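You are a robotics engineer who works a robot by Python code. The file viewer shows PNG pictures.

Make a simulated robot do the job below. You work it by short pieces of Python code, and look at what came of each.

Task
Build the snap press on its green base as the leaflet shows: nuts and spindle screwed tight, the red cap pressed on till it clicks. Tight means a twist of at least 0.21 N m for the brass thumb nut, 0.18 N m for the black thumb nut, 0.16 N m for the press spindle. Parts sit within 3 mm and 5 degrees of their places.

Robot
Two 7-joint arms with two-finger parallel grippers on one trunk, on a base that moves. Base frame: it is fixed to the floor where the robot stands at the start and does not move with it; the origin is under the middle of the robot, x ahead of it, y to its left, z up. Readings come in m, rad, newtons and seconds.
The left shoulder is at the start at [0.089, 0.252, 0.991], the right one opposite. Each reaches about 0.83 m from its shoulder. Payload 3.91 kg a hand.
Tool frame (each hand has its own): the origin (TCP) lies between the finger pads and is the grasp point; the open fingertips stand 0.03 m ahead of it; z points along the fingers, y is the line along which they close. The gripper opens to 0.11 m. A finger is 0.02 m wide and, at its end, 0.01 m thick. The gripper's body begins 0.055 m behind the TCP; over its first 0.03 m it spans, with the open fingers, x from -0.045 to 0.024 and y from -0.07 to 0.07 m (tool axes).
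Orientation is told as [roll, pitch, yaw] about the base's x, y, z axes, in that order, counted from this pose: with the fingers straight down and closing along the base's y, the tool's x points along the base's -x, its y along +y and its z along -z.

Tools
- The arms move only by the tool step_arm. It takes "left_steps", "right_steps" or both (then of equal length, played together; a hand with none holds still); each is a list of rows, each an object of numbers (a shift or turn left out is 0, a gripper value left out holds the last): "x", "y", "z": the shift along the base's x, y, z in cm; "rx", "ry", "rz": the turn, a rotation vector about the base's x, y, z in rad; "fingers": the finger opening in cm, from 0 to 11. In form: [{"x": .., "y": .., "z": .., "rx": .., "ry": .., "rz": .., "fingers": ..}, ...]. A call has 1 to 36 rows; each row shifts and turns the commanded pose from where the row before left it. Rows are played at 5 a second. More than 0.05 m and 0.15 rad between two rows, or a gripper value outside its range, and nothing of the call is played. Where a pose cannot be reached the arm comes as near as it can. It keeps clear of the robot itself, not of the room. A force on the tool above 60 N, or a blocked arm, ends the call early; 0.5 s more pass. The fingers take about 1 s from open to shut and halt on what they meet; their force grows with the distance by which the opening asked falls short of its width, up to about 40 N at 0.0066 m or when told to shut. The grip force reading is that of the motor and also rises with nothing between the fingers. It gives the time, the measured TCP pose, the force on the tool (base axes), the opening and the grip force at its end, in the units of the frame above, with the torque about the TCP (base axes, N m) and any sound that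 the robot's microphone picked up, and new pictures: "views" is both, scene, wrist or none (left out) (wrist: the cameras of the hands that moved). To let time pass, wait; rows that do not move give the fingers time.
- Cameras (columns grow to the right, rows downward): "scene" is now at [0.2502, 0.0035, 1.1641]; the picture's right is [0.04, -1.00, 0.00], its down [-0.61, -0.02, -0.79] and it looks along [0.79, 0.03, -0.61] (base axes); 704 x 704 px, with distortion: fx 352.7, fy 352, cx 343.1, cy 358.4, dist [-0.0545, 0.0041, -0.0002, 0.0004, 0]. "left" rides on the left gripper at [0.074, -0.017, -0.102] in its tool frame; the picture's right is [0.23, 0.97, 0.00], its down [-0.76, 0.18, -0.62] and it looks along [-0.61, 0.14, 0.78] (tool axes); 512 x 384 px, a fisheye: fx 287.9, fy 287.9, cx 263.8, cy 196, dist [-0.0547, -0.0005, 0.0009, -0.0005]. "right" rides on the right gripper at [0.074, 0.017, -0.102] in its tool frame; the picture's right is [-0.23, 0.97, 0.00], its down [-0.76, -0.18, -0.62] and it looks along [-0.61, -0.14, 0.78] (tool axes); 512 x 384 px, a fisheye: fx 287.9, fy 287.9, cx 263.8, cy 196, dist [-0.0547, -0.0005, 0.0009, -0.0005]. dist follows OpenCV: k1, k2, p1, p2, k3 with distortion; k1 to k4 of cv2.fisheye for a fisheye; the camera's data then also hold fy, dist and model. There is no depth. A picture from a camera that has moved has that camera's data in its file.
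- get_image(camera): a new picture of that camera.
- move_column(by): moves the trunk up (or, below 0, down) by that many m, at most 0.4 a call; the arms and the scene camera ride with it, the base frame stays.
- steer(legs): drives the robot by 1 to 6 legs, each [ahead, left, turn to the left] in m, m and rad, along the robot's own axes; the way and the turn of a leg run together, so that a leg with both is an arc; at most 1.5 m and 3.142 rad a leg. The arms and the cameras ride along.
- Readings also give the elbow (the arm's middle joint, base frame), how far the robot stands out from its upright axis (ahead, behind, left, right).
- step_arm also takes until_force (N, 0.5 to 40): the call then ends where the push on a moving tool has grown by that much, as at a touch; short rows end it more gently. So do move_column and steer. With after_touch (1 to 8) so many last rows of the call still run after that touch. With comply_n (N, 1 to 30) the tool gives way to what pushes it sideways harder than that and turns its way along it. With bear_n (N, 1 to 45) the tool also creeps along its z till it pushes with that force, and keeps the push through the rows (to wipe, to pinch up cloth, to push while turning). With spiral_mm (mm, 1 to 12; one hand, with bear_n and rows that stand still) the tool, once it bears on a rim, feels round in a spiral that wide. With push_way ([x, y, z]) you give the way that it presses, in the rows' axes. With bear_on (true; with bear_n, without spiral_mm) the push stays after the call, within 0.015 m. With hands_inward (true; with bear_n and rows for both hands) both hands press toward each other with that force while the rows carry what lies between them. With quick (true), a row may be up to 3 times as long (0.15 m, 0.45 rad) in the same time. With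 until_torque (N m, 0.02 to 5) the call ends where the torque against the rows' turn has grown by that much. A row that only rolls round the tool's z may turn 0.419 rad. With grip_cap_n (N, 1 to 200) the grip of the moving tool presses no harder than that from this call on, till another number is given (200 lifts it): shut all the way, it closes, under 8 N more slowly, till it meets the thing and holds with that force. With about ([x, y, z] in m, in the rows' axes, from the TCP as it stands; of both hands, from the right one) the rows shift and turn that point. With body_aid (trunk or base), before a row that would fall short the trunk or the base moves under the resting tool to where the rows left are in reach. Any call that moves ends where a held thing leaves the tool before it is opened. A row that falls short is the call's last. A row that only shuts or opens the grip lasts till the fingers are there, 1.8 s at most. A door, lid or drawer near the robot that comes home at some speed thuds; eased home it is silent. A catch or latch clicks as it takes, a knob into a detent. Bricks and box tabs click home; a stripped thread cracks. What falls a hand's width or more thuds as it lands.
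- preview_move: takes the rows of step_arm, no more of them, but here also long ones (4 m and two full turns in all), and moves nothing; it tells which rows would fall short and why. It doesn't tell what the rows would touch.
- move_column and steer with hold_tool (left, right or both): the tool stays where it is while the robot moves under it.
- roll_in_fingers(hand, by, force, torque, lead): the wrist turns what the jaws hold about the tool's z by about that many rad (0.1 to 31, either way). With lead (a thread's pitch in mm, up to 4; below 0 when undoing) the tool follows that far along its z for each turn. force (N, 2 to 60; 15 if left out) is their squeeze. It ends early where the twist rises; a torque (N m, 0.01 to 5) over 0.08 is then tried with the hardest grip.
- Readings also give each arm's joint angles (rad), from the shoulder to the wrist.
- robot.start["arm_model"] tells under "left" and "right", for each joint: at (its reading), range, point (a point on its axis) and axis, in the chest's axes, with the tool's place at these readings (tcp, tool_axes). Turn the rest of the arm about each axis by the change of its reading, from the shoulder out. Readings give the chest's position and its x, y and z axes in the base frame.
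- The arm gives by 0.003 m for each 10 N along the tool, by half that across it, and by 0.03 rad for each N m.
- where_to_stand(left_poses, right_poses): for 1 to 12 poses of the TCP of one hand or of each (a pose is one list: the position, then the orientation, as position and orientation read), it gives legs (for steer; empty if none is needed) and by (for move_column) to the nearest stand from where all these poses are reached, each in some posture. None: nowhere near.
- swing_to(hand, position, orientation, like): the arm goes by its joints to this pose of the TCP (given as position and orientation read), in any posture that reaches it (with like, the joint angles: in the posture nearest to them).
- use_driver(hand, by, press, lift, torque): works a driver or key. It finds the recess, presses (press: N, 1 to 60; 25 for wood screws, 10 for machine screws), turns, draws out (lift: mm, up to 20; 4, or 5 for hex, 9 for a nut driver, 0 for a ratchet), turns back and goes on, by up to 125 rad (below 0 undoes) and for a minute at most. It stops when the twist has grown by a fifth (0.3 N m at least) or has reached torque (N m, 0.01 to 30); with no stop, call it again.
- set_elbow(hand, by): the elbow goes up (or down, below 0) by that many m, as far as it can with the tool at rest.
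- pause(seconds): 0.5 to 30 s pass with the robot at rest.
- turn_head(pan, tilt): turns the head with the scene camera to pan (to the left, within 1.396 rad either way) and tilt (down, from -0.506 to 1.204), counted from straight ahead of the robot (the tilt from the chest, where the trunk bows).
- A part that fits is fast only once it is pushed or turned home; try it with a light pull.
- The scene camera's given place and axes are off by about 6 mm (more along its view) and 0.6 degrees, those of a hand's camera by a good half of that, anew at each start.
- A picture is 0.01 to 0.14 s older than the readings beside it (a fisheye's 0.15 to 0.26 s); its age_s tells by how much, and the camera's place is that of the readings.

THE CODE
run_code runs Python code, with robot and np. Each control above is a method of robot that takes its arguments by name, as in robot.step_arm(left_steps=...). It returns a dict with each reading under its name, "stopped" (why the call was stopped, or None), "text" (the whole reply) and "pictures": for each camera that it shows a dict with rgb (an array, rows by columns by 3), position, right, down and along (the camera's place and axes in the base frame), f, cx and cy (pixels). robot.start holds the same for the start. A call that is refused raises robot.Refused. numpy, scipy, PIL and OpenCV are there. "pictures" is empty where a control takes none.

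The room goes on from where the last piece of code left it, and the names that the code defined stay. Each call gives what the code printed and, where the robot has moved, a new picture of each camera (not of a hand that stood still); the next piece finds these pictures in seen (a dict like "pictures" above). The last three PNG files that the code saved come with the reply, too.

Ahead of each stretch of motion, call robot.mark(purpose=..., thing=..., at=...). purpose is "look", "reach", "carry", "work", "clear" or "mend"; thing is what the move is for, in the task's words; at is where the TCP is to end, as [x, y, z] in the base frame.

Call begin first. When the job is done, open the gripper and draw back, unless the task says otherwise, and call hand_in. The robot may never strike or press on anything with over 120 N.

Request:
begin()

```text
The code runs in /workdir/runs/start0.
clock: 0.0
left_position: [0.405, 0.1517, 1.0717]
left_orientation: [0.0, -0.001, 0.002]
left_force: [0.3, -0.1, 0.0]
left_wrist_torque: [-0.02, 0.0, -0.04]
left_width: 0.1102
left_gripper_force: 0.2
left_joint angles: [2.615, 0.604, -1.194, 1.873, 2.126, -2.011, 1.464]
left_elbow: [0.351, 0.4194, 1.1187]
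right_position: [0.4098, -0.1417, 1.0511]
right_orientation: [-0.001, 0.0, 0.001]
right_force: [0.0, 0.0, 0.4]
right_wrist_torque: [0.02, 0.02, 0.01]
right_width: 0.11
right_gripper_force: 0.1
right_joint angles: [2.532, 0.579, -1.154, 1.908, -1.068, 2.011, -1.641]
right_elbow: [0.3626, -0.4123, 1.0978]
trunk travel left (down, up): [-0.25, 0.264]
robot x, y, heading: [-0.0016, 0.0019, -0.003]
stands out: [0.46, 0.321, 0.49, 0.484]
chest position: [0.074, -0.0001, 1.0034]
chest axes: [[0.8068, 0.0, -0.5908], [0.0, 1.0, 0.0], [0.5908, 0.0, 0.8068]]
head pan, tilt: [0.038, 0.661]
at 0 s; pictures: scene, right, left
```

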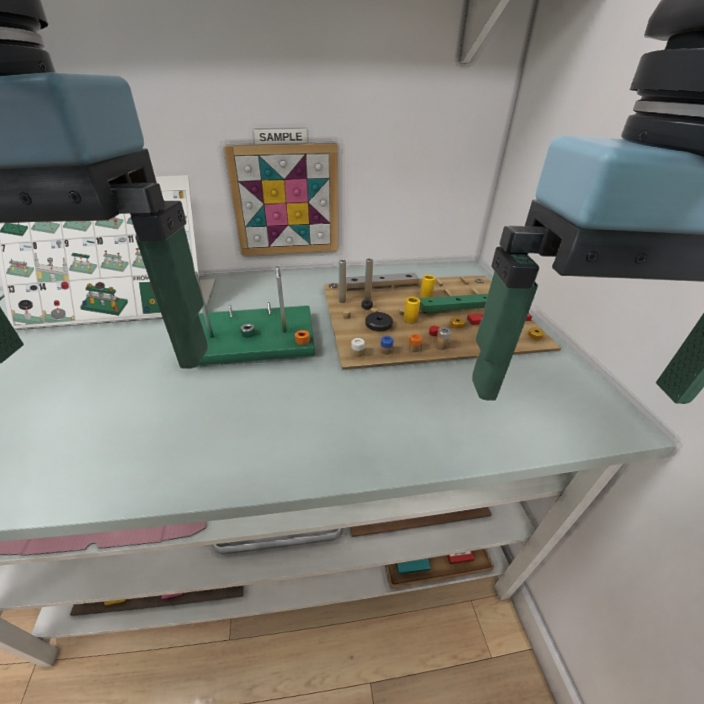

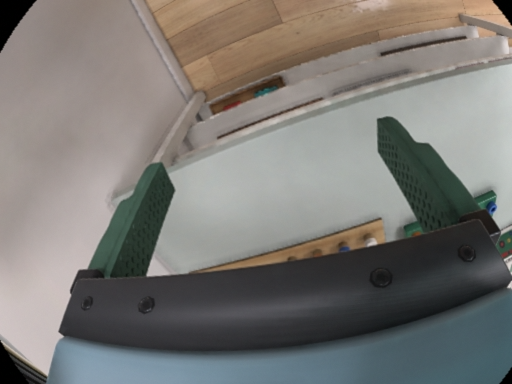

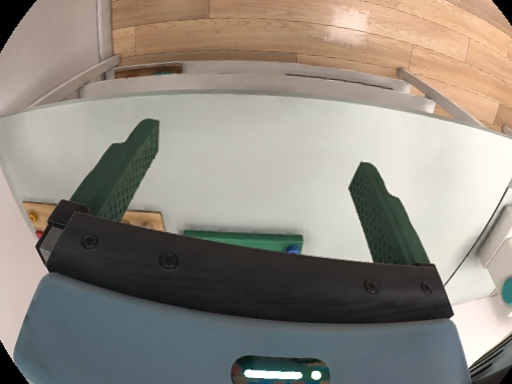

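```python
from PIL import Image
import cv2
print(robot.start.keys())
print(robot.start['arm_model'])
p=robot.start['pictures']['scene']
print({k:v for k,v in p.items() if k!='rgb'})
def crop(p,box,s,name):
    im=Image.fromarray(p['rgb'] if isinstance(p,dict) else p).crop(box)
    im=im.resize((int(im.width*s),int(im.height*s)),Image.LANCZOS); im.save(name); return im
crop(p,(0,160,230,350),5,'a.png')
crop(p,(170,240,340,390),6,'b.png')
crop(p,(310,240,580,390),5,'c.png')
```

```text
dict_keys(['stopped', 'text', 'clock', 'left_position', 'left_orientation', 'left_force', 'left_wrist_torque', 'left_width', 'left_gripper_force', 'left_joint angles', 'left_elbow', 'right_position', 'right_orientation', 'right_force', 'right_wrist_torque', 'right_width', 'right_gripper_force', 'right_joint angles', 'right_elbow', 'trunk travel left (down, up)', 'robot x, y, heading', 'stands out', 'chest position', 'chest axes', 'head pan, tilt', 'pictures', 'arm_model'])
{'left': {'at': [2.61468, 0.60353, -1.19381, 1.87187, 2.12651, -2.0101, 1.46451], 'range': [[-1.15192, 2.96706], [-0.40143, 2.56563], [-2.56563, 2.56563], [0.03491, 2.51327], [-2.86234, 2.86234], [-2.00713, 2.00713], [-3.00197, 3.00197]], 'point': [[0.02, 0.182, 0.0], [0.02, 0.252, 0.0], [0.0613, 0.3087, 0.0711], [0.1562, 0.4179, 0.2561], [0.1506, 0.3389, 0.3216], [0.1144, 0.151, 0.4054], [0.1469, 0.151, 0.3611]], 'axis': [[0.0, -1.0, 0.0], [-0.8643, 0.0, 0.5029], [-0.4141, -0.5675, -0.7117], [0.9087, -0.303, -0.287], [0.1732, 0.8994, -0.4012], [-0.8021, -0.1076, -0.5875], [-0.591, 0.0009, 0.8067]], 'slides': [False, False, False, False, False, False, False], 'tcp': [0.2267, 0.1509, 0.2522], 'tool_axes': [[-0.8067, -0.0015, -0.591], [-0.0007, 1.0, -0.0016], [0.591, -0.0009, -0.8067]]}, 'right': {'at': [2.53282, 0.57962, -1.15419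, 1.90695, -1.06849, 2.00992, -1.63991], 'range': [[-1.15192, 2.96706], [-0.40143, 2.56563], [-2.56563, 2.56563], [0.03491, 2.51327], [-2.86234, 2.86234], [-2.00713, 2.00713], [-3.00197, 3.00197]], 'point': [[0.02, -0.182, 0.0], [0.02, -0.252, 0.0], [0.0678, -0.3067, 0.0685], [0.1778, -0.4113, 0.2477], [0.1712, -0.3305, 0.3108], [0.1293, -0.1419, 0.3902], [0.1617, -0.1419, 0.3458]], 'axis': [[0.0, -1.0, 0.0], [0.8204, 0.0, -0.5718], [0.4784, -0.5477, 0.6864], [-0.877, -0.3386, 0.3411], [-0.2008, 0.903, 0.3799], [-0.8049, 0.069, -0.5894], [0.5908, 0.0, -0.8068]], 'slides': [False, False, False, False, False, False, False], 'tcp': [0.2415, -0.1419, 0.2369], 'tool_axes': [[-0.8068, 0.0, -0.5908], [0.0, 1.0, 0.0], [0.5908, 0.0, -0.8068]]}}
{'position': array([0.2502, 0.0035, 1.1641]), 'right': array([ 0.0389, -0.9992,  0.    ]), 'down': array([-0.6133, -0.0239, -0.7895]), 'along': array([ 0.7889,  0.0307, -0.6138]), 'f': 352.7, 'cx': 343.1, 'cy': 358.4, 'fy': 352.0, 'dist': array([-0.0545,  0.0041, -0.0002,  0.0004,  0.    ]), 'model': 'radial', 'age_s': 0.089}
at 0 s; pictures: a.png, b.png, c.png
```

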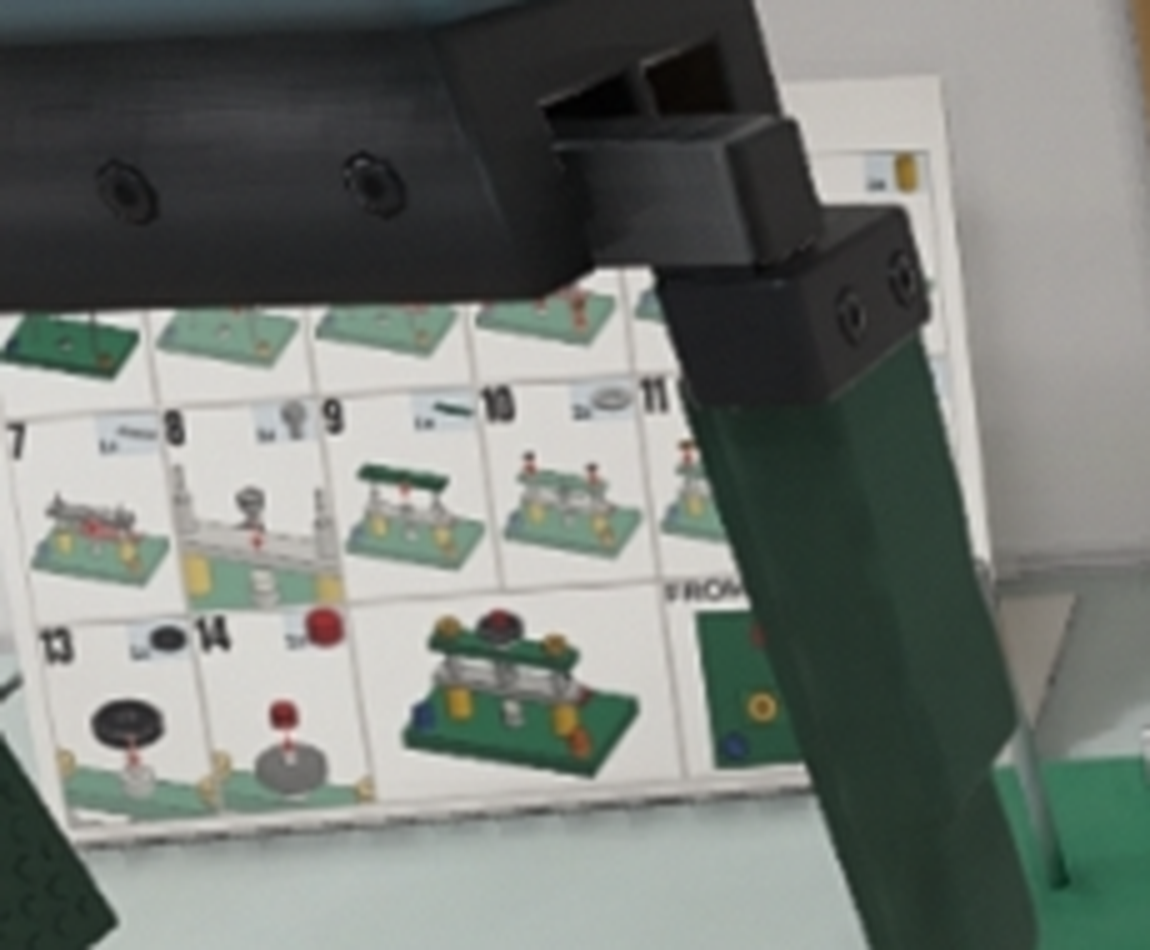

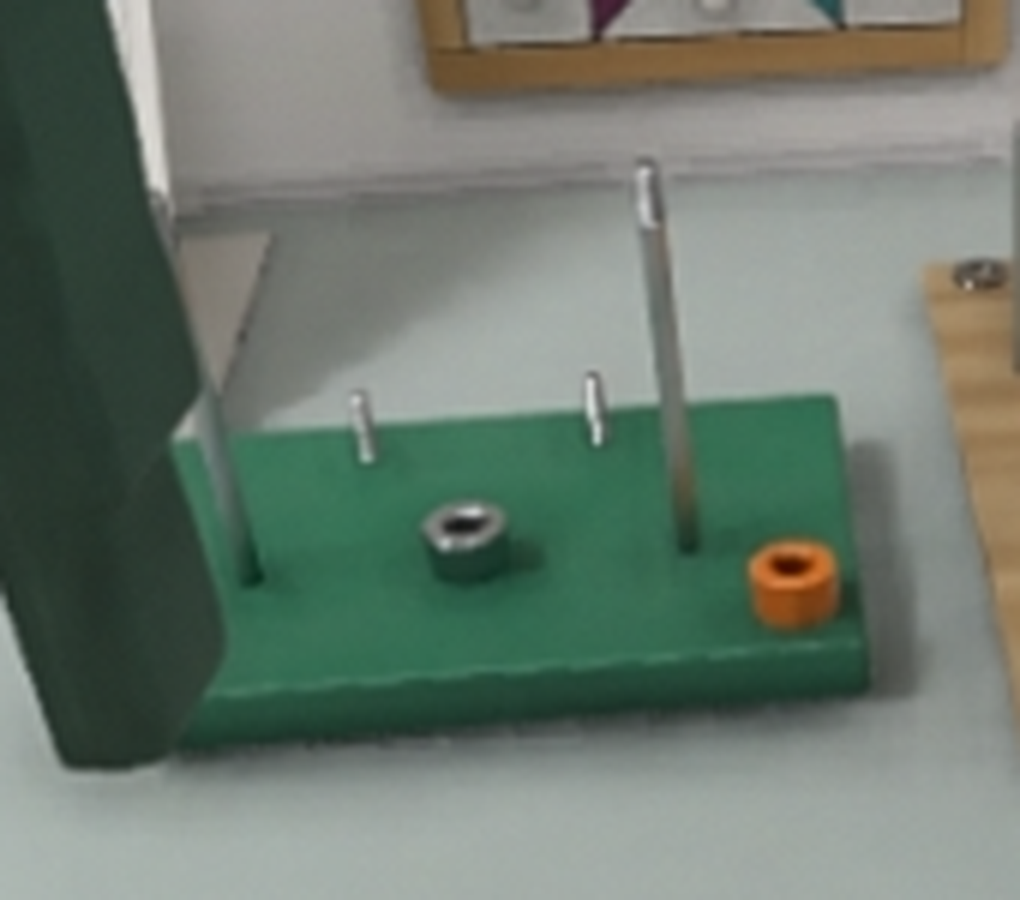

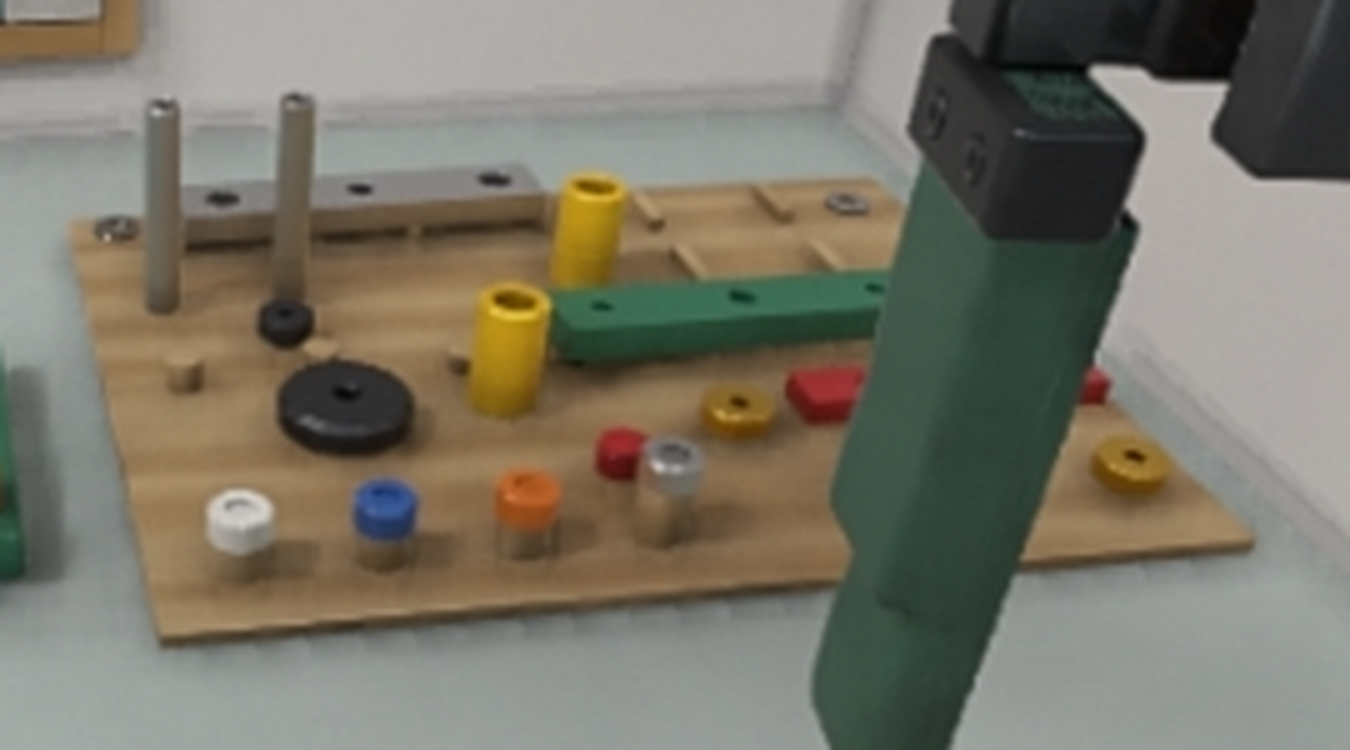

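```python
from scipy.spatial.transform import Rotation as Rot
from scipy.optimize import least_squares
np.set_printoptions(precision=4,suppress=True,linewidth=150)
def K(p): return np.array([[p['f'],0,p['cx']],[0,p.get('fy',p['f']),p['cy']],[0,0,1.]])
def Rc(p):
    M=np.array([p['right'],p['down'],p['along']],float)
    u,s,vt=np.linalg.svd(M); return u@vt
def ray(p,uv):
    pts=np.array(uv,float).reshape(-1,1,2)
    if p.get('model')=='fisheye' or len(p['dist'])==4:
        n=cv2.fisheye.undistortPoints(pts,K(p),np.array(p['dist'],float)).reshape(-1,2)
    else:
        n=cv2.undistortPointsIter(pts,K(p),np.array(p['dist'],float),None,None,(3,50,1e-9)).reshape(-1,2)
    d=np.c_[n,np.ones(len(n))]@Rc(p); d/=np.linalg.norm(d,axis=1)[:,None]
    return d[0] if np.ndim(uv)==1 else d
def proj(p,X):
    X=np.array(X,float); one=X.ndim==1
    c=(X.reshape(-1,3)-p['position'])@Rc(p).T
    if len(p['dist'])==4:
        r=np.hypot(c[:,0],c[:,1]); th=np.arctan2(r,c[:,2]); k=p['dist']
        td=th*(1+k[0]*th**2+k[1]*th**4+k[2]*th**6+k[3]*th**8)
        uv=np.c_[p['f']*td*c[:,0]/np.maximum(r,1e-12)+p['cx'],p.get('fy',p['f'])*td*c[:,1]/np.maximum(r,1e-12)+p['cy']]
    else:
        uv=cv2.projectPoints(c,np.zeros(3),np.zeros(3),K(p),np.array(p['dist'],float))[0].reshape(-1,2)
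    return uv[0] if one else uv
def onz(p,uv,z):
    d=ray(p,uv); o=np.array(p['position'])
    if d.ndim==1: return o+d*(z-o[2])/d[2]
    return o+d*((z-o[2])/d[:,2])[:,None]
def tri(obs):
    A=np.zeros((3,3));b=np.zeros(3)
    for p,uv in obs:
        d=ray(p,uv);M=np.eye(3)-np.outer(d,d);A+=M;b+=M@p['position']
    X=np.linalg.solve(A,b)
    return X,[np.round(proj(p,X)-np.array(uv),1) for p,uv in obs]
S0=robot.start['pictures']
print({k:v for k,v in S0['left'].items() if k!='rgb'})
print(tri([(S0['scene'],(342.5,368)),(S0['right'],(382,219)),(S0['left'],(162,212))]))
print(tri([(S0['scene'],(315,355)),(S0['left'],(184,231))]))
print(tri([(S0['scene'],(676,448)),(S0['right'],(110,201))]))
crop(S0['left'],(0,160,340,290),4,'a.png')
crop(S0['right'],(170,160,512,290),4,'b.png')
```

```text
{'position': array([0.3334, 0.1335, 1.1751]), 'right': array([-0.2279,  0.9737, -0.0013]), 'down': array([0.76  , 0.1788, 0.6248]), 'along': array([ 0.6087,  0.1414, -0.7807]), 'f': 287.9, 'cx': 263.8, 'cy': 196.0, 'fy': 287.9, 'dist': array([-0.0547, -0.0005,  0.0009, -0.0005]), 'model': 'fisheye', 'age_s': 0.237}
(array([0.739 , 0.0201, 0.7668]), [array([ 2., -2.]), array([ 0.2, -2.1]), array([1.1, 0.3])])
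(array([0.7546, 0.0715, 0.7844]), [array([ 1.2, -2.8]), array([ 1.4, -2.3])])
(array([ 0.6424, -0.5814,  0.67  ]), [array([3.7, 1.9]), array([2., 1.])])
at 0 s; pictures: a.png, b.png
```

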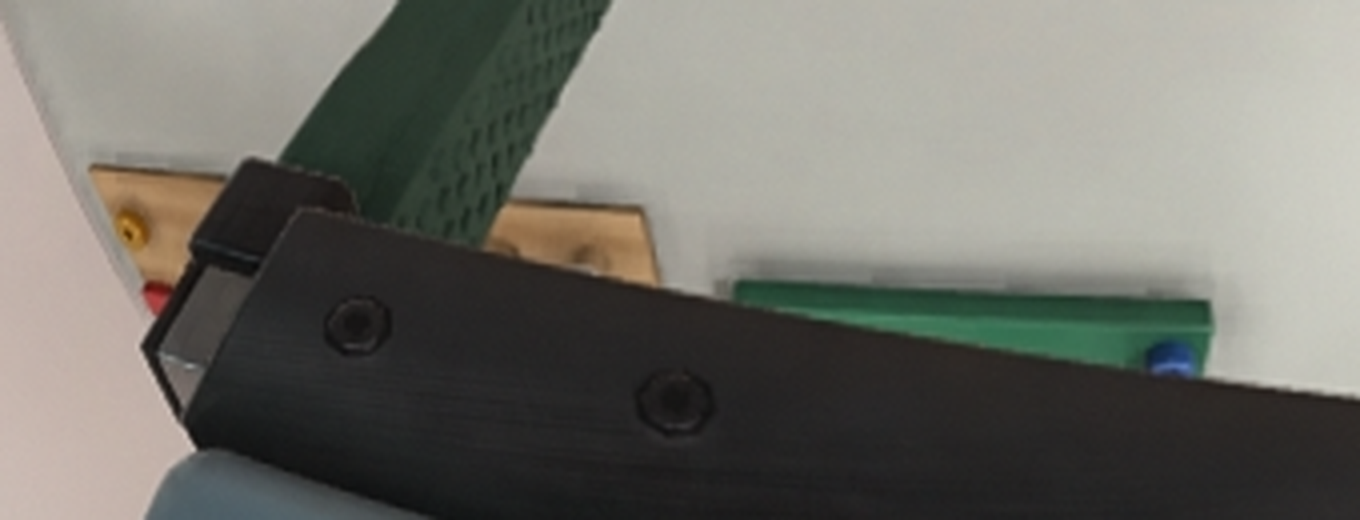

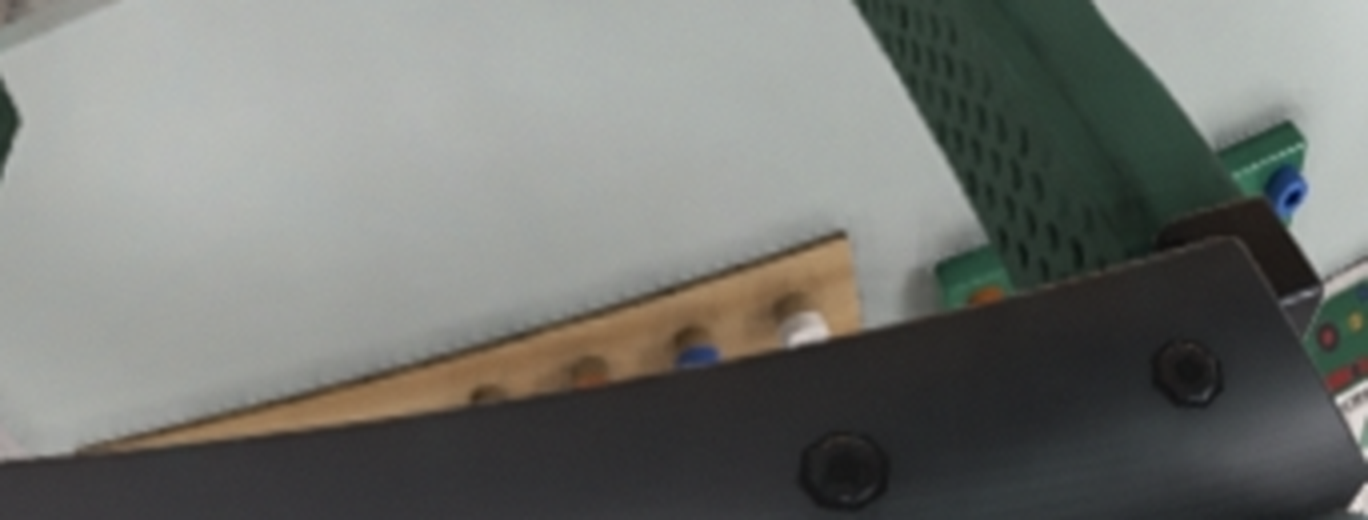

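```python
p=S0['scene']
for n,uv,z in [('tbl fl',(0,531),.76),('tbl fm',(350,497),.76),('tbl fr',(676,447),.76),('tbl br',(477,259),.76),('tbl bm',(210,273),.76),('board fl',(342,367),.765),('board fr',(560,348),.765),('board bl',(324,285),.765),('board br',(485,276),.765),('base fr',(315,347),.78),('base br',(309,306),.78),('leaf bl',(15,328),.76),('leaf b2',(160,317),.76),('rod r',(284,331),.78),('rod l',(211,337),.78)]:
    print(n,onz(p,uv,z))
print(robot.where_to_stand(right_poses=[[0.76,0.0,0.8,0,0,0],[0.98,-0.0,0.8,0,0,0],[0.98,-0.3,0.8,0,0,0],[0.78,-0.33,0.8,0,0,0],[0.83,0.23,0.9,0,0,0],[0.83,0.1,0.9,0,0,0]]))
```

```text
tbl fl [0.4172 0.4203 0.76  ]
tbl fm [0.4881 0.0042 0.76  ]
tbl fr [ 0.5762 -0.4727  0.76  ]
tbl br [ 1.2694 -0.357   0.76  ]
tbl bm [1.1395 0.4056 0.76  ]
board fl [0.738  0.0245 0.765 ]
board fr [ 0.8128 -0.3994  0.765 ]
board bl [1.064  0.0835 0.765 ]
board br [ 1.1384 -0.3427  0.765 ]
base fr [0.7763 0.0761 0.78  ]
base br [0.9289 0.105  0.78  ]
leaf bl [0.8512 0.7573 0.76  ]
leaf b2 [0.9049 0.4398 0.76  ]
rod r [0.8277 0.1429 0.78  ]
rod l [0.8017 0.2817 0.78  ]
{'stopped': None, 'text': 'legs: [[0.225, -0.075, 0.0], [0.0, 0.0, 1.047]]\nby: 0.0', 'legs': [[0.225, -0.075, 0.0], [0.0, 0.0, 1.047]], 'by': 0.0, 'pictures': {}}
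at 0 s; pictures: scene
```

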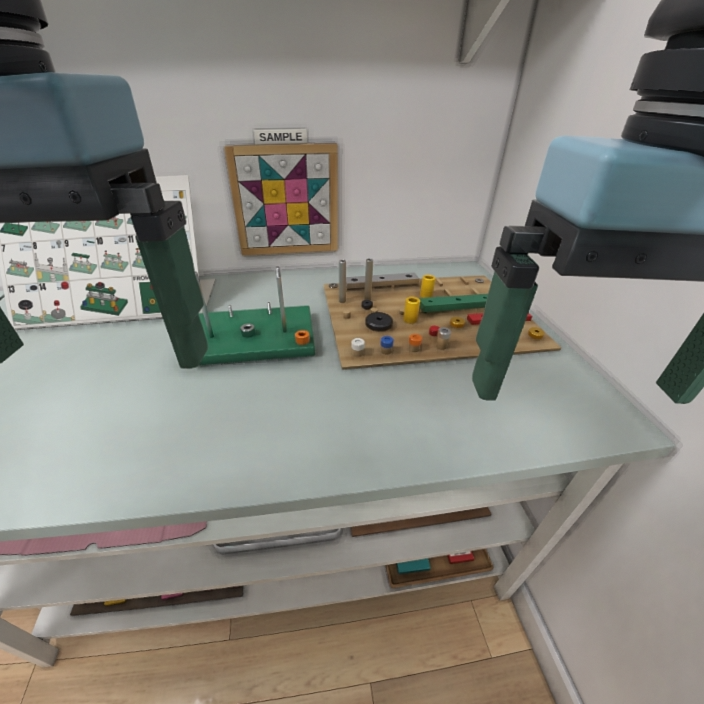

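```python
robot.mark(purpose="look",thing="room between the robot and the table",at=[0.41,-0.14,1.05])
r=robot.turn_head(pan=0.038,tilt=1.2)
print(r['text'])
P1=r['pictures']['scene']
print({k:v for k,v in P1.items() if k!='rgb'})
```

```text
clock: 1.2
left_position: [0.405, 0.1517, 1.0718]
left_orientation: [-0.002, -0.001, 0.002]
left_force: [0.1, 0.5, 0.2]
left_wrist_torque: [0.0, 0.01, 0.01]
left_width: 0.1102
left_gripper_force: 0.0
left_joint angles: [2.615, 0.604, -1.194, 1.873, 2.126, -2.011, 1.464]
left_elbow: [0.351, 0.4194, 1.1187]
right_position: [0.4098, -0.1416, 1.0511]
right_orientation: [-0.001, 0.0, 0.001]
right_force: [0.3, -0.1, 0.4]
right_wrist_torque: [-0.02, 0.01, -0.02]
right_width: 0.11
right_gripper_force: 0.1
right_joint angles: [2.532, 0.579, -1.154, 1.908, -1.068, 2.011, -1.641]
right_elbow: [0.3626, -0.4123, 1.0978]
trunk travel left (down, up): [-0.25, 0.264]
robot x, y, heading: [-0.0016, 0.0019, -0.003]
stands out: [0.46, 0.321, 0.49, 0.484]
chest position: [0.0741, -0.0001, 1.0034]
chest axes: [[0.8068, 0.0, -0.5908], [0.0, 1.0, 0.0], [0.5908, 0.0, 0.8068]]
head pan, tilt: [0.038, 0.901]
cut short: leg 1
{'position': array([0.2383, 0.003 , 1.1437]), 'right': array([ 0.0389, -0.9992,  0.    ]), 'down': array([-0.7826, -0.0304, -0.6217]), 'along': array([ 0.6213,  0.0242, -0.7832]), 'f': 352.7, 'cx': 343.1, 'cy': 358.4, 'fy': 352.0, 'dist': array([-0.0545,  0.0041, -0.0002,  0.0004,  0.    ]), 'model': 'radial', 'age_s': 0.084}
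at 1 s; pictures: scene
```

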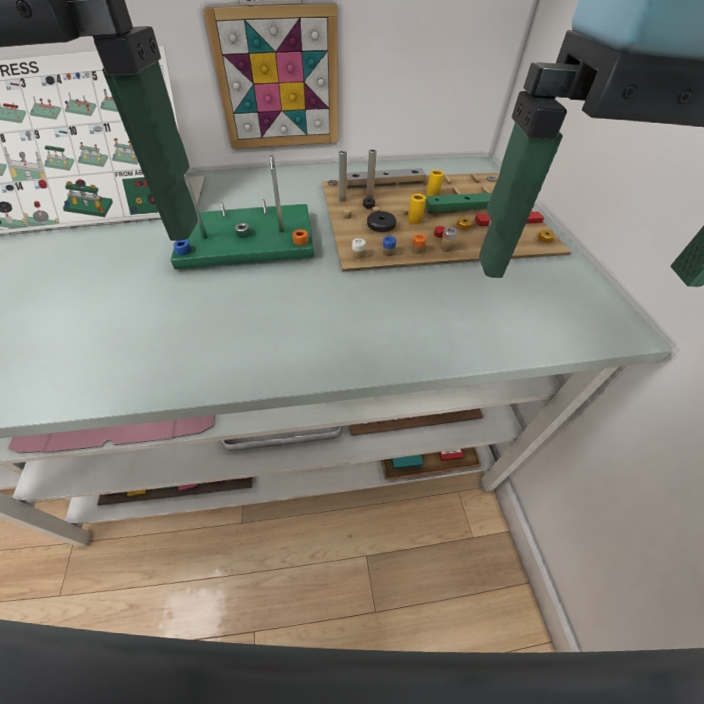

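```python
th=0.176
def uv_(X): return np.array([np.cos(th)*X[0]+np.sin(th)*X[1],-np.sin(th)*X[0]+np.cos(th)*X[1],X[2]])
for n,uv,z in [('leg r',(488,491),0),('leg l',(85,546),0),('floor',(343,648),0),('wall',(555,650),0),('wall2',(497,492),0),('tbl',(350,386),.76),('tbl',(672,350),.76),('tbl',(0,427),.76)]:
    X=onz(P1,uv,z);print(n,X,uv_(X))
crop(P1,(0,40,200,240),5,'a.png')
crop(P1,(310,140,580,280),5,'c.png')
for pose in ([0.76,0.0,0.8,0,0,0],[0.85,-0.1,0.8,0,0,0],[0.95,-0.1,0.8,0,0,0],[1.05,-0.1,0.8,0,0,0]):
    print(pose,robot.where_to_stand(right_poses=[pose])['text'])
```

```text
leg r [ 0.6163 -0.4504 -0.    ] [ 0.5279 -0.5513 -0.    ]
leg l [0.3938 0.7864 0.    ] [0.5254 0.7053 0.    ]
floor [0.1964 0.0019 0.    ] [ 0.1937 -0.0325  0.    ]
wall [ 0.2016 -0.5469  0.    ] [ 0.1027 -0.5738  0.    ]
wall2 [ 0.6137 -0.4792  0.    ] [ 0.5203 -0.5792  0.    ]
tbl [0.4969 0.004  0.76  ] [ 0.4899 -0.083   0.76  ]
tbl [ 0.5775 -0.4733  0.76  ] [ 0.4857 -0.5671  0.76  ]
tbl [0.4148 0.4442 0.76  ] [0.4862 0.3647 0.76  ]
[0.76, 0.0, 0.8, 0, 0, 0] legs: [[0.225, 0.0, 0.0]]
by: 0.0
[0.85, -0.1, 0.8, 0, 0, 0] legs: [[0.225, 0.0, 0.0], [0.0, 0.0, 0.262]]
by: 0.0
[0.95, -0.1, 0.8, 0, 0, 0] legs: [[0.225, 0.0, 0.0], [0.0, 0.0, 0.524]]
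by: -0.1
[1.05, -0.1, 0.8, 0, 0, 0] legs: [[0.3, -0.15, 0.0], [0.0, 0.0, 1.047]]
by: 0.0
at 1 s; pictures: scene, a.png, c.png
```

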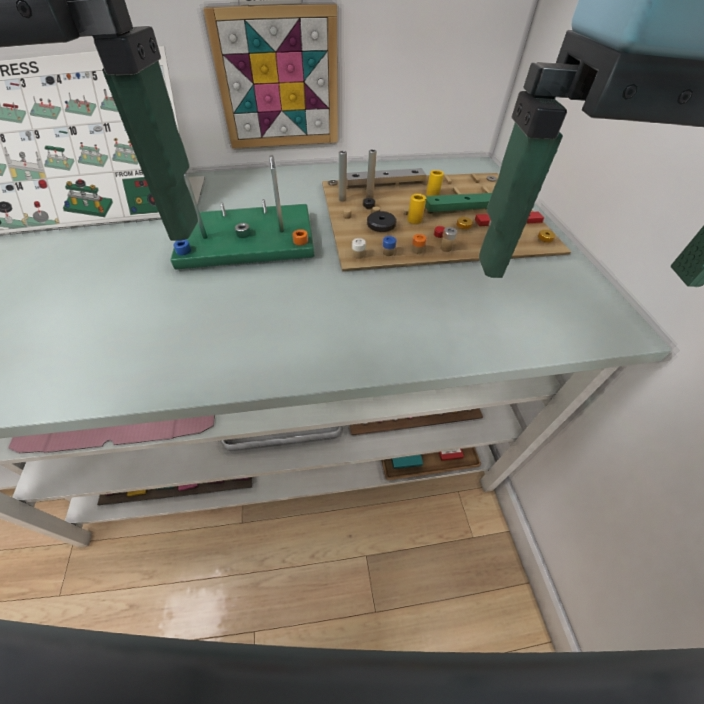

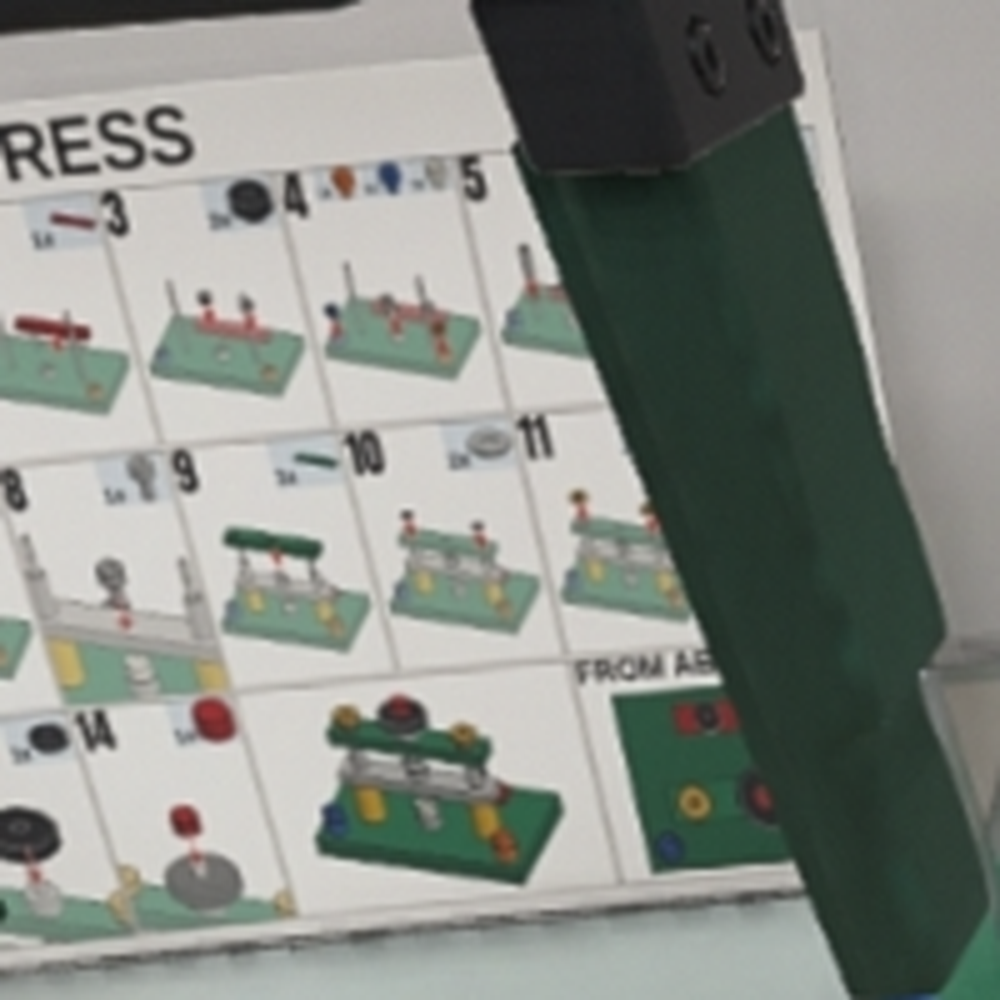

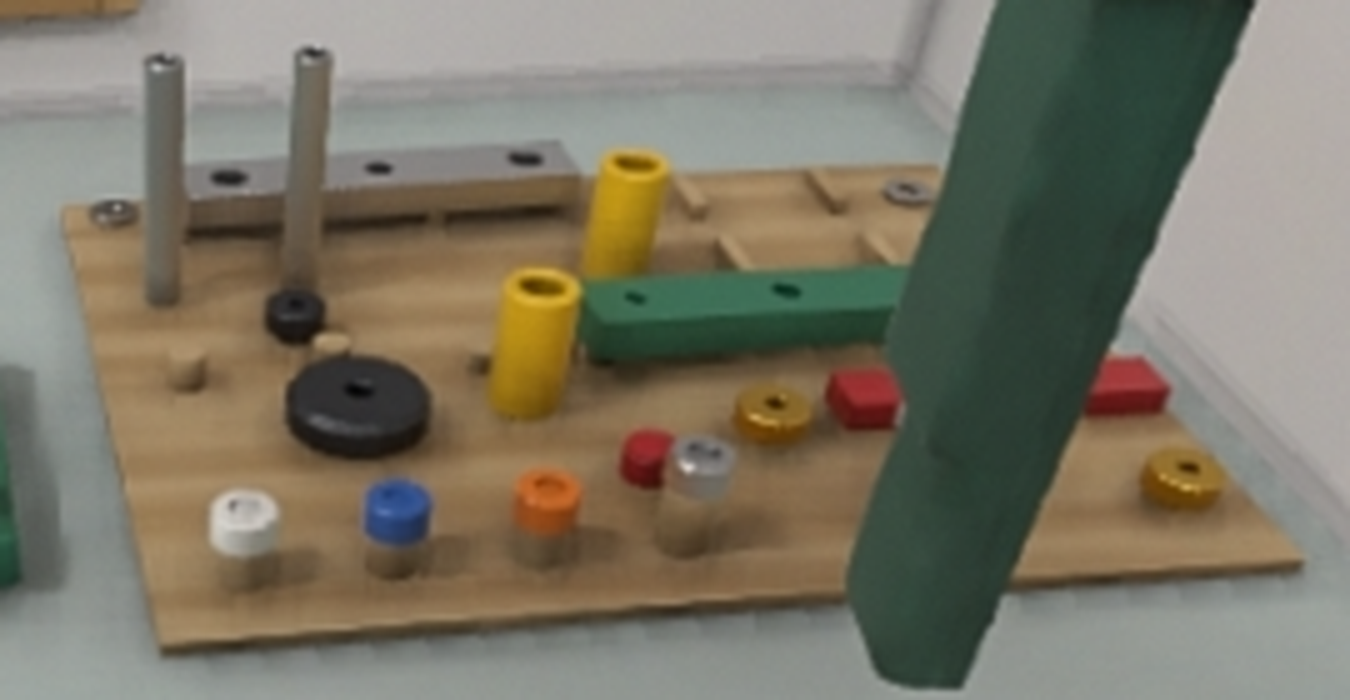

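```python
import time
def xy_(u,v,z): return np.array([np.cos(th)*u-np.sin(th)*v,np.sin(th)*u+np.cos(th)*v,z])
p=P1
for n,uv,z in [('washerL',(332.6,182.4),.768),('washerR',(491.6,178.4),.768),('bar',(385.6,173.6),.785),('tube1',(342.4,200),.765),('brassR',(547,233.6),.775),('brassL',(465,220.6),.775),('redL',(480,217),.778),('redR',(541,215),.778),('green',(467.4,198),.79),('yel1',(415,221),.765),('white',(359,242),.79),('blue sock',(182,243),.79)]:
    X=onz(p,uv,z);print(n,X,uv_(X))
def pose(u,v,z,yaw): return list(map(float,xy_(u,v,z)))+[0,0,yaw+th]
t=time.time()
print(robot.where_to_stand(right_poses=[pose(1.03,-0.13,0.795,0),pose(1.03,-0.5,0.795,-1.57),pose(1.02,-0.23,0.8,-1.57),pose(0.77,-0.5,0.8,-1.57),pose(0.84,0.137,0.98,0),pose(0.8,0.17,0.82,0),pose(0.84,0.066,0.95,-1.57)])['text'],time.time()-t)
for u in (0.7,0.75,0.8,0.85,0.9):
    d=xy_(0,0,0)
    r=robot.preview_move(right_steps=[dict(x=(u-0.41)*100,y=-11,z=-25)])
    print(u,r['text'])
```

```text
washerL [1.0544 0.0591 0.768 ] [ 1.0484 -0.1264  0.768 ]
washerR [ 1.0985 -0.3177  0.768 ] [ 1.026  -0.5051  0.768 ]
bar [ 1.067  -0.0619  0.785 ] [ 1.0396 -0.2478  0.785 ]
tube1 [0.9779 0.0334 0.765 ] [ 0.9687 -0.1384  0.765 ]
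brassR [ 0.8528 -0.3655  0.775 ] [ 0.7756 -0.5091  0.775 ]
brassL [ 0.8885 -0.2129  0.775 ] [ 0.8375 -0.3652  0.775 ]
redL [ 0.899  -0.2441  0.778 ] [ 0.8424 -0.3978  0.778 ]
redR [ 0.9168 -0.3733  0.778 ] [ 0.8373 -0.5281  0.778 ]
green [ 0.9519 -0.2258  0.79  ] [ 0.8976 -0.389   0.79  ]
yel1 [ 0.8985 -0.1163  0.765 ] [ 0.8642 -0.2719  0.765 ]
white [ 0.7804 -0.0037  0.79  ] [ 0.7677 -0.1403  0.79  ]
blue sock [0.7693 0.3096 0.79  ] [0.8116 0.1701 0.79  ]
legs: [[0.3, -0.15, 0.0], [0.0, 0.0, 1.047]]
by: 0.0 0.37995481491088867
0.7 every row is in reach
0.75 right hand would fall short: row 1 (row 1: joint 7 at its end (1 is at the shoulder); short by 0.019 m and 0.0 rad; the last pose is in reach with the trunk moved by -0.1 m; with body_aid the robot looks for a place from which the rows are in reach)
0.8 right hand would fall short: row 1 (row 1: joint 7 at its end (1 is at the shoulder); short by 0.081 m and 0.0 rad; no clear posture reaches the last pose from here; it does with the base 0.1 m ahead and 0.0 to the left and the trunk moved by -0.15; with body_aid the robot looks for a place from which the rows are in reach)
0.85 right hand would fall short: row 1 (row 1: joint 7 at its end (1 is at the shoulder); short by 0.142 m and 0.0 rad; no clear posture reaches the last pose from here; it does with the base 0.2 m ahead and 0.0 to the left; with body_aid the robot looks for a place from which the rows are in reach)
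0.9 right hand would fall short: row 1 (row 1: the arm is stretched; short by 0.198 m and 0.0 rad; no clear posture reaches the last pose from here; it does with the base 0.2 m ahead and 0.0 to the left and the trunk moved by -0.15; with body_aid the robot looks for a place from which the rows are in reach)
at 1 s; pictures: scene
```

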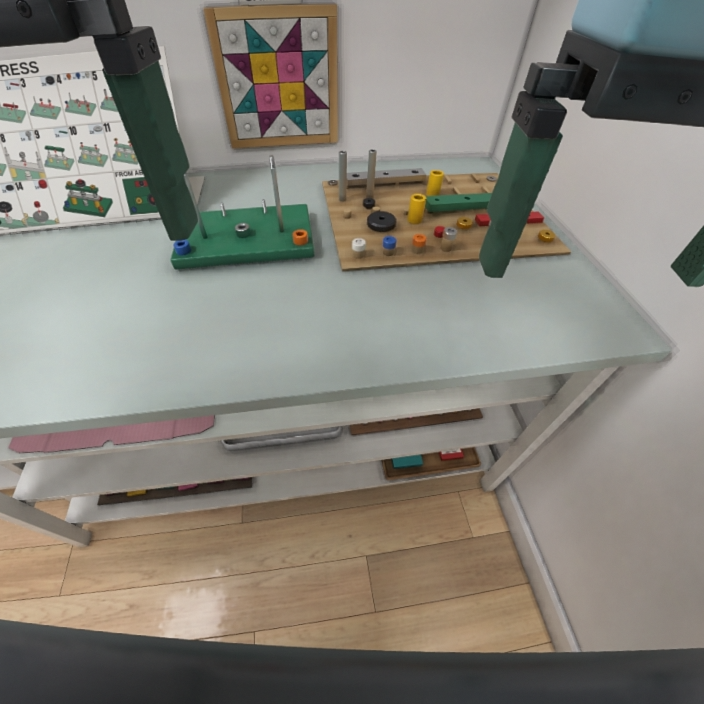

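```python
AM=robot.start['arm_model']
def fk(hand,q,cp,cR):
    m=AM[hand]; R=np.eye(3); t=np.zeros(3); pts=[]
    for i in range(7):
        a=np.array(m['axis'][i]);a=a/np.linalg.norm(a);pt=np.array(m['point'][i])
        pts.append(R@pt+t)
        Ri=Rot.from_rotvec(a*(q[i]-m['at'][i])).as_matrix()
        t=t+R@(pt-Ri@pt); R=R@Ri
    tcp=R@np.array(m['tcp'])+t; T=R@np.array(m['tool_axes']).T
    return cR@tcp+cp,cR@T,np.array([cR@x+cp for x in pts])
cp0=np.array(robot.start['chest position']);cR0=np.array(robot.start['chest axes']).T
print(fk('right',robot.start['right_joint angles'],cp0,cR0))
R0=np.diag([-1.,1,-1])
def Rz(a): return Rot.from_euler('z',a).as_matrix()
def Rtool(o): return Rot.from_euler('xyz',o).as_matrix()@R0
def ik(hand,pos,Rt,cp,cR,q0,extra=None):
    rg=np.array(AM[hand]['range'])
    def f(q):
        p_,T,pts=fk(hand,q,cp,cR)
        e=list((p_-pos)*10)+list(Rot.from_matrix(T@Rt.T).as_rotvec()*3)+list((q-q0)*0.01)
        if extra: e+=list(extra(q,pts))
        return np.array(e)
    s=least_squares(f,np.clip(q0,rg[:,0]+1e-3,rg[:,1]-1e-3),bounds=(rg[:,0],rg[:,1]),max_nfev=60)
    p_,T,pts=fk(hand,s.x,cp,cR)
    return s.x,np.linalg.norm(p_-pos),np.linalg.norm(Rot.from_matrix(T@Rt.T).as_rotvec()),pts
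def chest_at(u0,v0,phi):
    Rr=Rz(th+phi); return xy_(u0,v0,0)+Rr@np.array([0.0757,0,1.0034]),Rr@cR0
q0=np.array(robot.start['right_joint angles'])
tg=dict(red=(0.84,-0.463,0.80,-1.57),brassR=(0.776,-0.509,0.795,-1.57),washR=(1.026,-0.505,0.795,-1.57),washL=(1.048,-0.126,0.795,-1.57),bar=(1.04,-0.248,0.8,-1.57),white=(0.768,-0.14,0.81,-1.57),rodL=(0.84,0.137,1.0,-1.57),rodL0=(0.84,0.137,1.0,0),blue=(0.81,0.17,0.82,0),mid=(0.84,0.066,0.93,-1.57),mid2=(0.84,0.066,0.93,1.57))
for st in [(0.25,-0.08,0.6),(0.25,-0.05,0.8)]:
    cp,cR=chest_at(*st); print(st)
    for n,(u,v,z,yaw) in tg.items():
        q,ep,er,pts=ik('right',xy_(u,v,z),Rtool([0,0,yaw+th]),cp,cR,q0)
        print(' ',n,q.round(2),round(ep,3),round(er,2),'elbow',uv_(pts[3]).round(3))
```

```text
(array([ 0.4085, -0.142 ,  1.0515]), array([[-1.    , -0.0028, -0.0009],
       [-0.0028,  1.    , -0.0016],
       [ 0.0009, -0.0016, -1.    ]]), array([[ 0.0901, -0.1821,  0.9916],
       [ 0.0901, -0.2521,  0.9916],
       [ 0.1692, -0.3067,  1.0186],
       [ 0.364 , -0.4112,  1.098 ],
       [ 0.3958, -0.3303,  1.1528],
       [ 0.4087, -0.1417,  1.2415],
       [ 0.4085, -0.1418,  1.1865]]))
(0.25, -0.08, 0.6)
  red [ 2.28  2.02 -1.62  1.84 -1.6   1.6  -1.15] 0.0 0.0 elbow [ 0.547 -0.561  0.981]
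  brassR [ 2.35  2.25 -1.63  1.94 -1.64  1.65 -1.28] 0.0 0.0 elbow [ 0.474 -0.569  0.963]
  washR [ 2.15  1.4  -1.52  0.73 -1.57  1.56 -1.64] 0.0 0.0 elbow [ 0.722 -0.454  0.988]
  washL [ 2.16  0.89 -1.5   1.   -1.61  1.58 -0.86] 0.0 0.0 elbow [ 0.795 -0.303  0.983]
  bar [ 2.14  1.16 -1.48  1.13 -1.61  1.59 -1.  ] 0.0 0.0 elbow [ 0.765 -0.389  0.985]
  white [ 2.13  1.37 -1.46  2.31 -1.56  1.61 -0.03] 0.0 0.0 elbow [ 0.728 -0.446  0.988]
  rodL [ 2.52  0.4  -1.48  1.19 -1.37  1.87 -0.13] 0.0 0.0 elbow [ 0.774 -0.149  1.094]
  rodL0 [ 2.48  0.39 -1.4   1.2  -1.42  1.91 -1.69] 0.0 0.0 elbow [ 0.776 -0.145  1.083]
  blue [ 2.2   0.39 -1.51  1.38 -1.59  1.63 -1.55] 0.0 0.0 elbow [ 0.787 -0.137  0.992]
  mid [ 2.38  0.66 -1.45  1.57 -1.42  1.8  -0.04] 0.0 0.0 elbow [ 0.798 -0.231  1.046]
  mid2 [ 2.18  0.63 -1.15  1.67 -1.57  1.98 -3.  ] 0.025 0.08 elbow [ 0.802 -0.218  0.997]
(0.25, -0.05, 0.8)
  red [ 2.38  2.35 -1.59  1.74 -1.67  1.7  -1.39] 0.0 0.0 elbow [ 0.535 -0.489  0.954]
  brassR [ 2.43  2.54 -1.55  1.79 -1.72  1.75 -1.54] 0.0 0.0 elbow [ 0.472 -0.488  0.935]
  washR [ 2.14  1.63 -1.57  0.52 -1.52  1.55 -1.88] 0.0 0.0 elbow [ 0.742 -0.384  0.991]
  washL [ 2.13  1.34 -1.49  1.25 -1.59  1.57 -0.86] 0.0 0.0 elbow [ 0.796 -0.304  0.986]
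  bar [ 2.16  1.56 -1.53  1.26 -1.57  1.57 -1.07] 0.0 0.0 elbow [ 0.756 -0.368  0.991]
  white [ 2.25  1.86 -1.58  2.45 -1.55  1.61 -0.19] 0.0 0.0 elbow [ 0.682 -0.436  0.988]
  rodL [ 2.52  0.82 -1.43  1.56 -1.34  1.94  0.03] 0.0 0.0 elbow [ 0.819 -0.148  1.073]
  rodL0 [ 2.45  0.81 -1.32  1.56 -1.39  1.99 -1.53] 0.0 0.0 elbow [ 0.821 -0.142  1.059]
  blue [ 2.15  0.82 -1.45  1.75 -1.59  1.66 -1.41] 0.0 0.0 elbow [ 0.828 -0.137  0.982]
  mid [ 2.37  1.09 -1.39  1.86 -1.4   1.86  0.03] 0.0 0.0 elbow [ 0.82  -0.228  1.027]
  mid2 [ 2.11  1.03 -1.05  1.9  -1.48  2.01 -3.  ] 0.013 0.04 elbow [ 0.825 -0.211  0.988]
at 1 s; pictures: none, as the robot has not moved
```

```python
for ps in ([pose(1.15,-0.1,0.8,-1.57)],[pose(1.3,0,0.8,0)],[pose(1.1,0.1,0.8,-1.57)],[pose(1.05,0.0,0.8,-1.57)],[pose(1.05,-0.15,0.8,-1.57)],[pose(1.05,-0.3,0.8,-1.57)],[pose(1.0,-0.3,0.8,-1.57)],[pose(1.03,-0.5,0.8,-1.57)],[pose(1.08,-0.2,0.8,-1.57)],[pose(1.08,0.3,0.8,-1.57)]):
    r=robot.where_to_stand(right_poses=ps)
    l=r.get('legs')
    print(uv_(ps[0][:3]),r['text'].replace('\n',' '), uv_([l[0][0],l[0][1],0]) if l else None)
```

```text
[ 1.15 -0.1   0.8 ] legs: None by: None None
[1.3 0.  0.8] legs: None by: None None
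[1.1 0.1 0.8] legs: [[0.225, 0.225, 0.0], [0.0, 0.0, 1.047]] by: 0.0 [0.2609 0.1821 0.    ]
[1.05 0.   0.8 ] legs: [[0.225, 0.225, 0.0], [0.0, 0.0, 1.047]] by: 0.0 [0.2609 0.1821 0.    ]
[ 1.05 -0.15  0.8 ] legs: [[0.3, -0.15, 0.0], [0.0, 0.0, 1.571]] by: 0.0 [ 0.2691 -0.2002  0.    ]
[ 1.05 -0.3   0.8 ] legs: [[0.3, -0.15, 0.0], [0.0, 0.0, 1.047]] by: 0.0 [ 0.2691 -0.2002  0.    ]
[ 1.  -0.3  0.8] legs: [[0.3, -0.15, 0.0], [0.0, 0.0, 1.047]] by: 0.0 [ 0.2691 -0.2002  0.    ]
[ 1.03 -0.5   0.8 ] legs: [[0.3, -0.225, 0.0], [0.0, 0.0, 1.047]] by: 0.0 [ 0.256  -0.2741  0.    ]
[ 1.08 -0.2   0.8 ] legs: [[0.3, -0.15, 0.0], [0.0, 0.0, 1.047]] by: 0.0 [ 0.2691 -0.2002  0.    ]
[1.08 0.3  0.8 ] legs: [[0.225, 0.225, 0.0], [0.0, 0.0, 1.571]] by: 0.0 [0.2609 0.1821 0.    ]
at 1 s; pictures: scene
```

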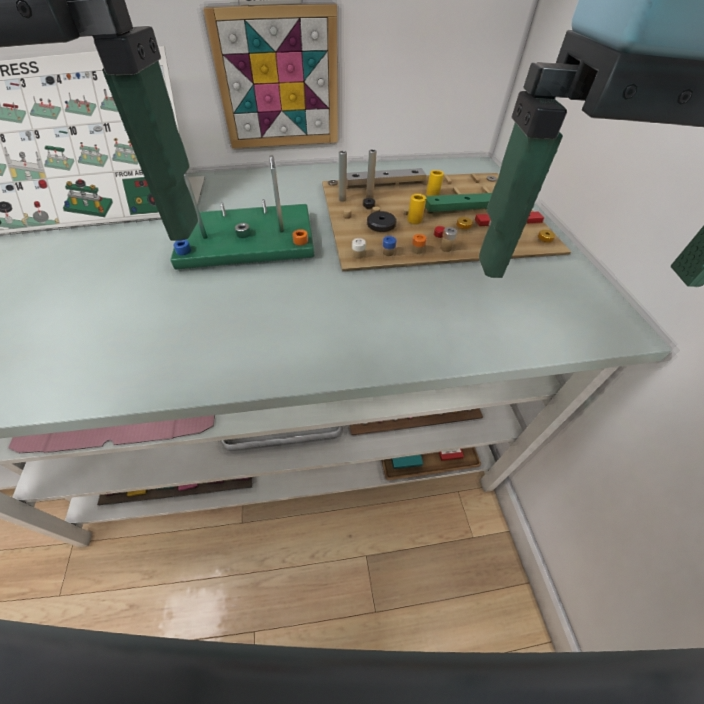

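```python
D=xy_(0.245,-0.04,0)[:2]; a=th+0.8
c,s=np.cos(-a/2),np.sin(-a/2)
v=np.array([[c,-s],[s,c]])@D*(a/2)/np.sin(a/2)
print(D,v)
robot.mark(purpose="reach",thing="stand at the table for the snap press",at=list(map(float,xy_(0.632,0.155,1.05))))
r=robot.steer(legs=[[float(v[0]),float(v[1]),float(a)]])
print(r['text']); P2=r['pictures']['scene']
Image.fromarray(P2['rgb']).save('a.png')
print(uv_(r['robot x, y, heading']))
```

```text
[0.2482 0.0035] [ 0.2299 -0.1179]
clock: 4.2
left_position: [0.3308, 0.4336, 1.0726]
left_orientation: [-0.002, -0.001, 1.017]
left_force: [1.2, 0.4, 0.2]
left_wrist_torque: [-0.02, 0.01, 0.02]
left_width: 0.1102
left_gripper_force: 0.1
left_joint angles: [2.615, 0.604, -1.194, 1.873, 2.126, -2.011, 1.464]
left_elbow: [0.0712, 0.5278, 1.1175]
right_position: [0.582, 0.2814, 1.0517]
right_orientation: [0.0, -0.001, 1.016]
right_force: [-0.5, -0.2, -0.3]
right_wrist_torque: [-0.02, -0.02, -0.04]
right_width: 0.11
right_gripper_force: 0.1
right_joint angles: [2.532, 0.579, -1.154, 1.908, -1.068, 2.011, -1.641]
right_elbow: [0.7872, 0.0986, 1.0983]
trunk travel left (down, up): [-0.25, 0.264]
robot x, y, heading: [0.244, 0.0102, 1.017]
stands out: [0.46, 0.321, 0.49, 0.484]
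chest position: [0.2855, 0.0707, 1.0032]
chest axes: [[0.4256, 0.6856, -0.5906], [-0.8496, 0.5274, -0.0001], [0.3114, 0.5018, 0.807]]
head pan, tilt: [0.038, 0.901]
[ 0.242  -0.0327  1.017 ]
at 4 s; pictures: scene, right, left, a.png
```

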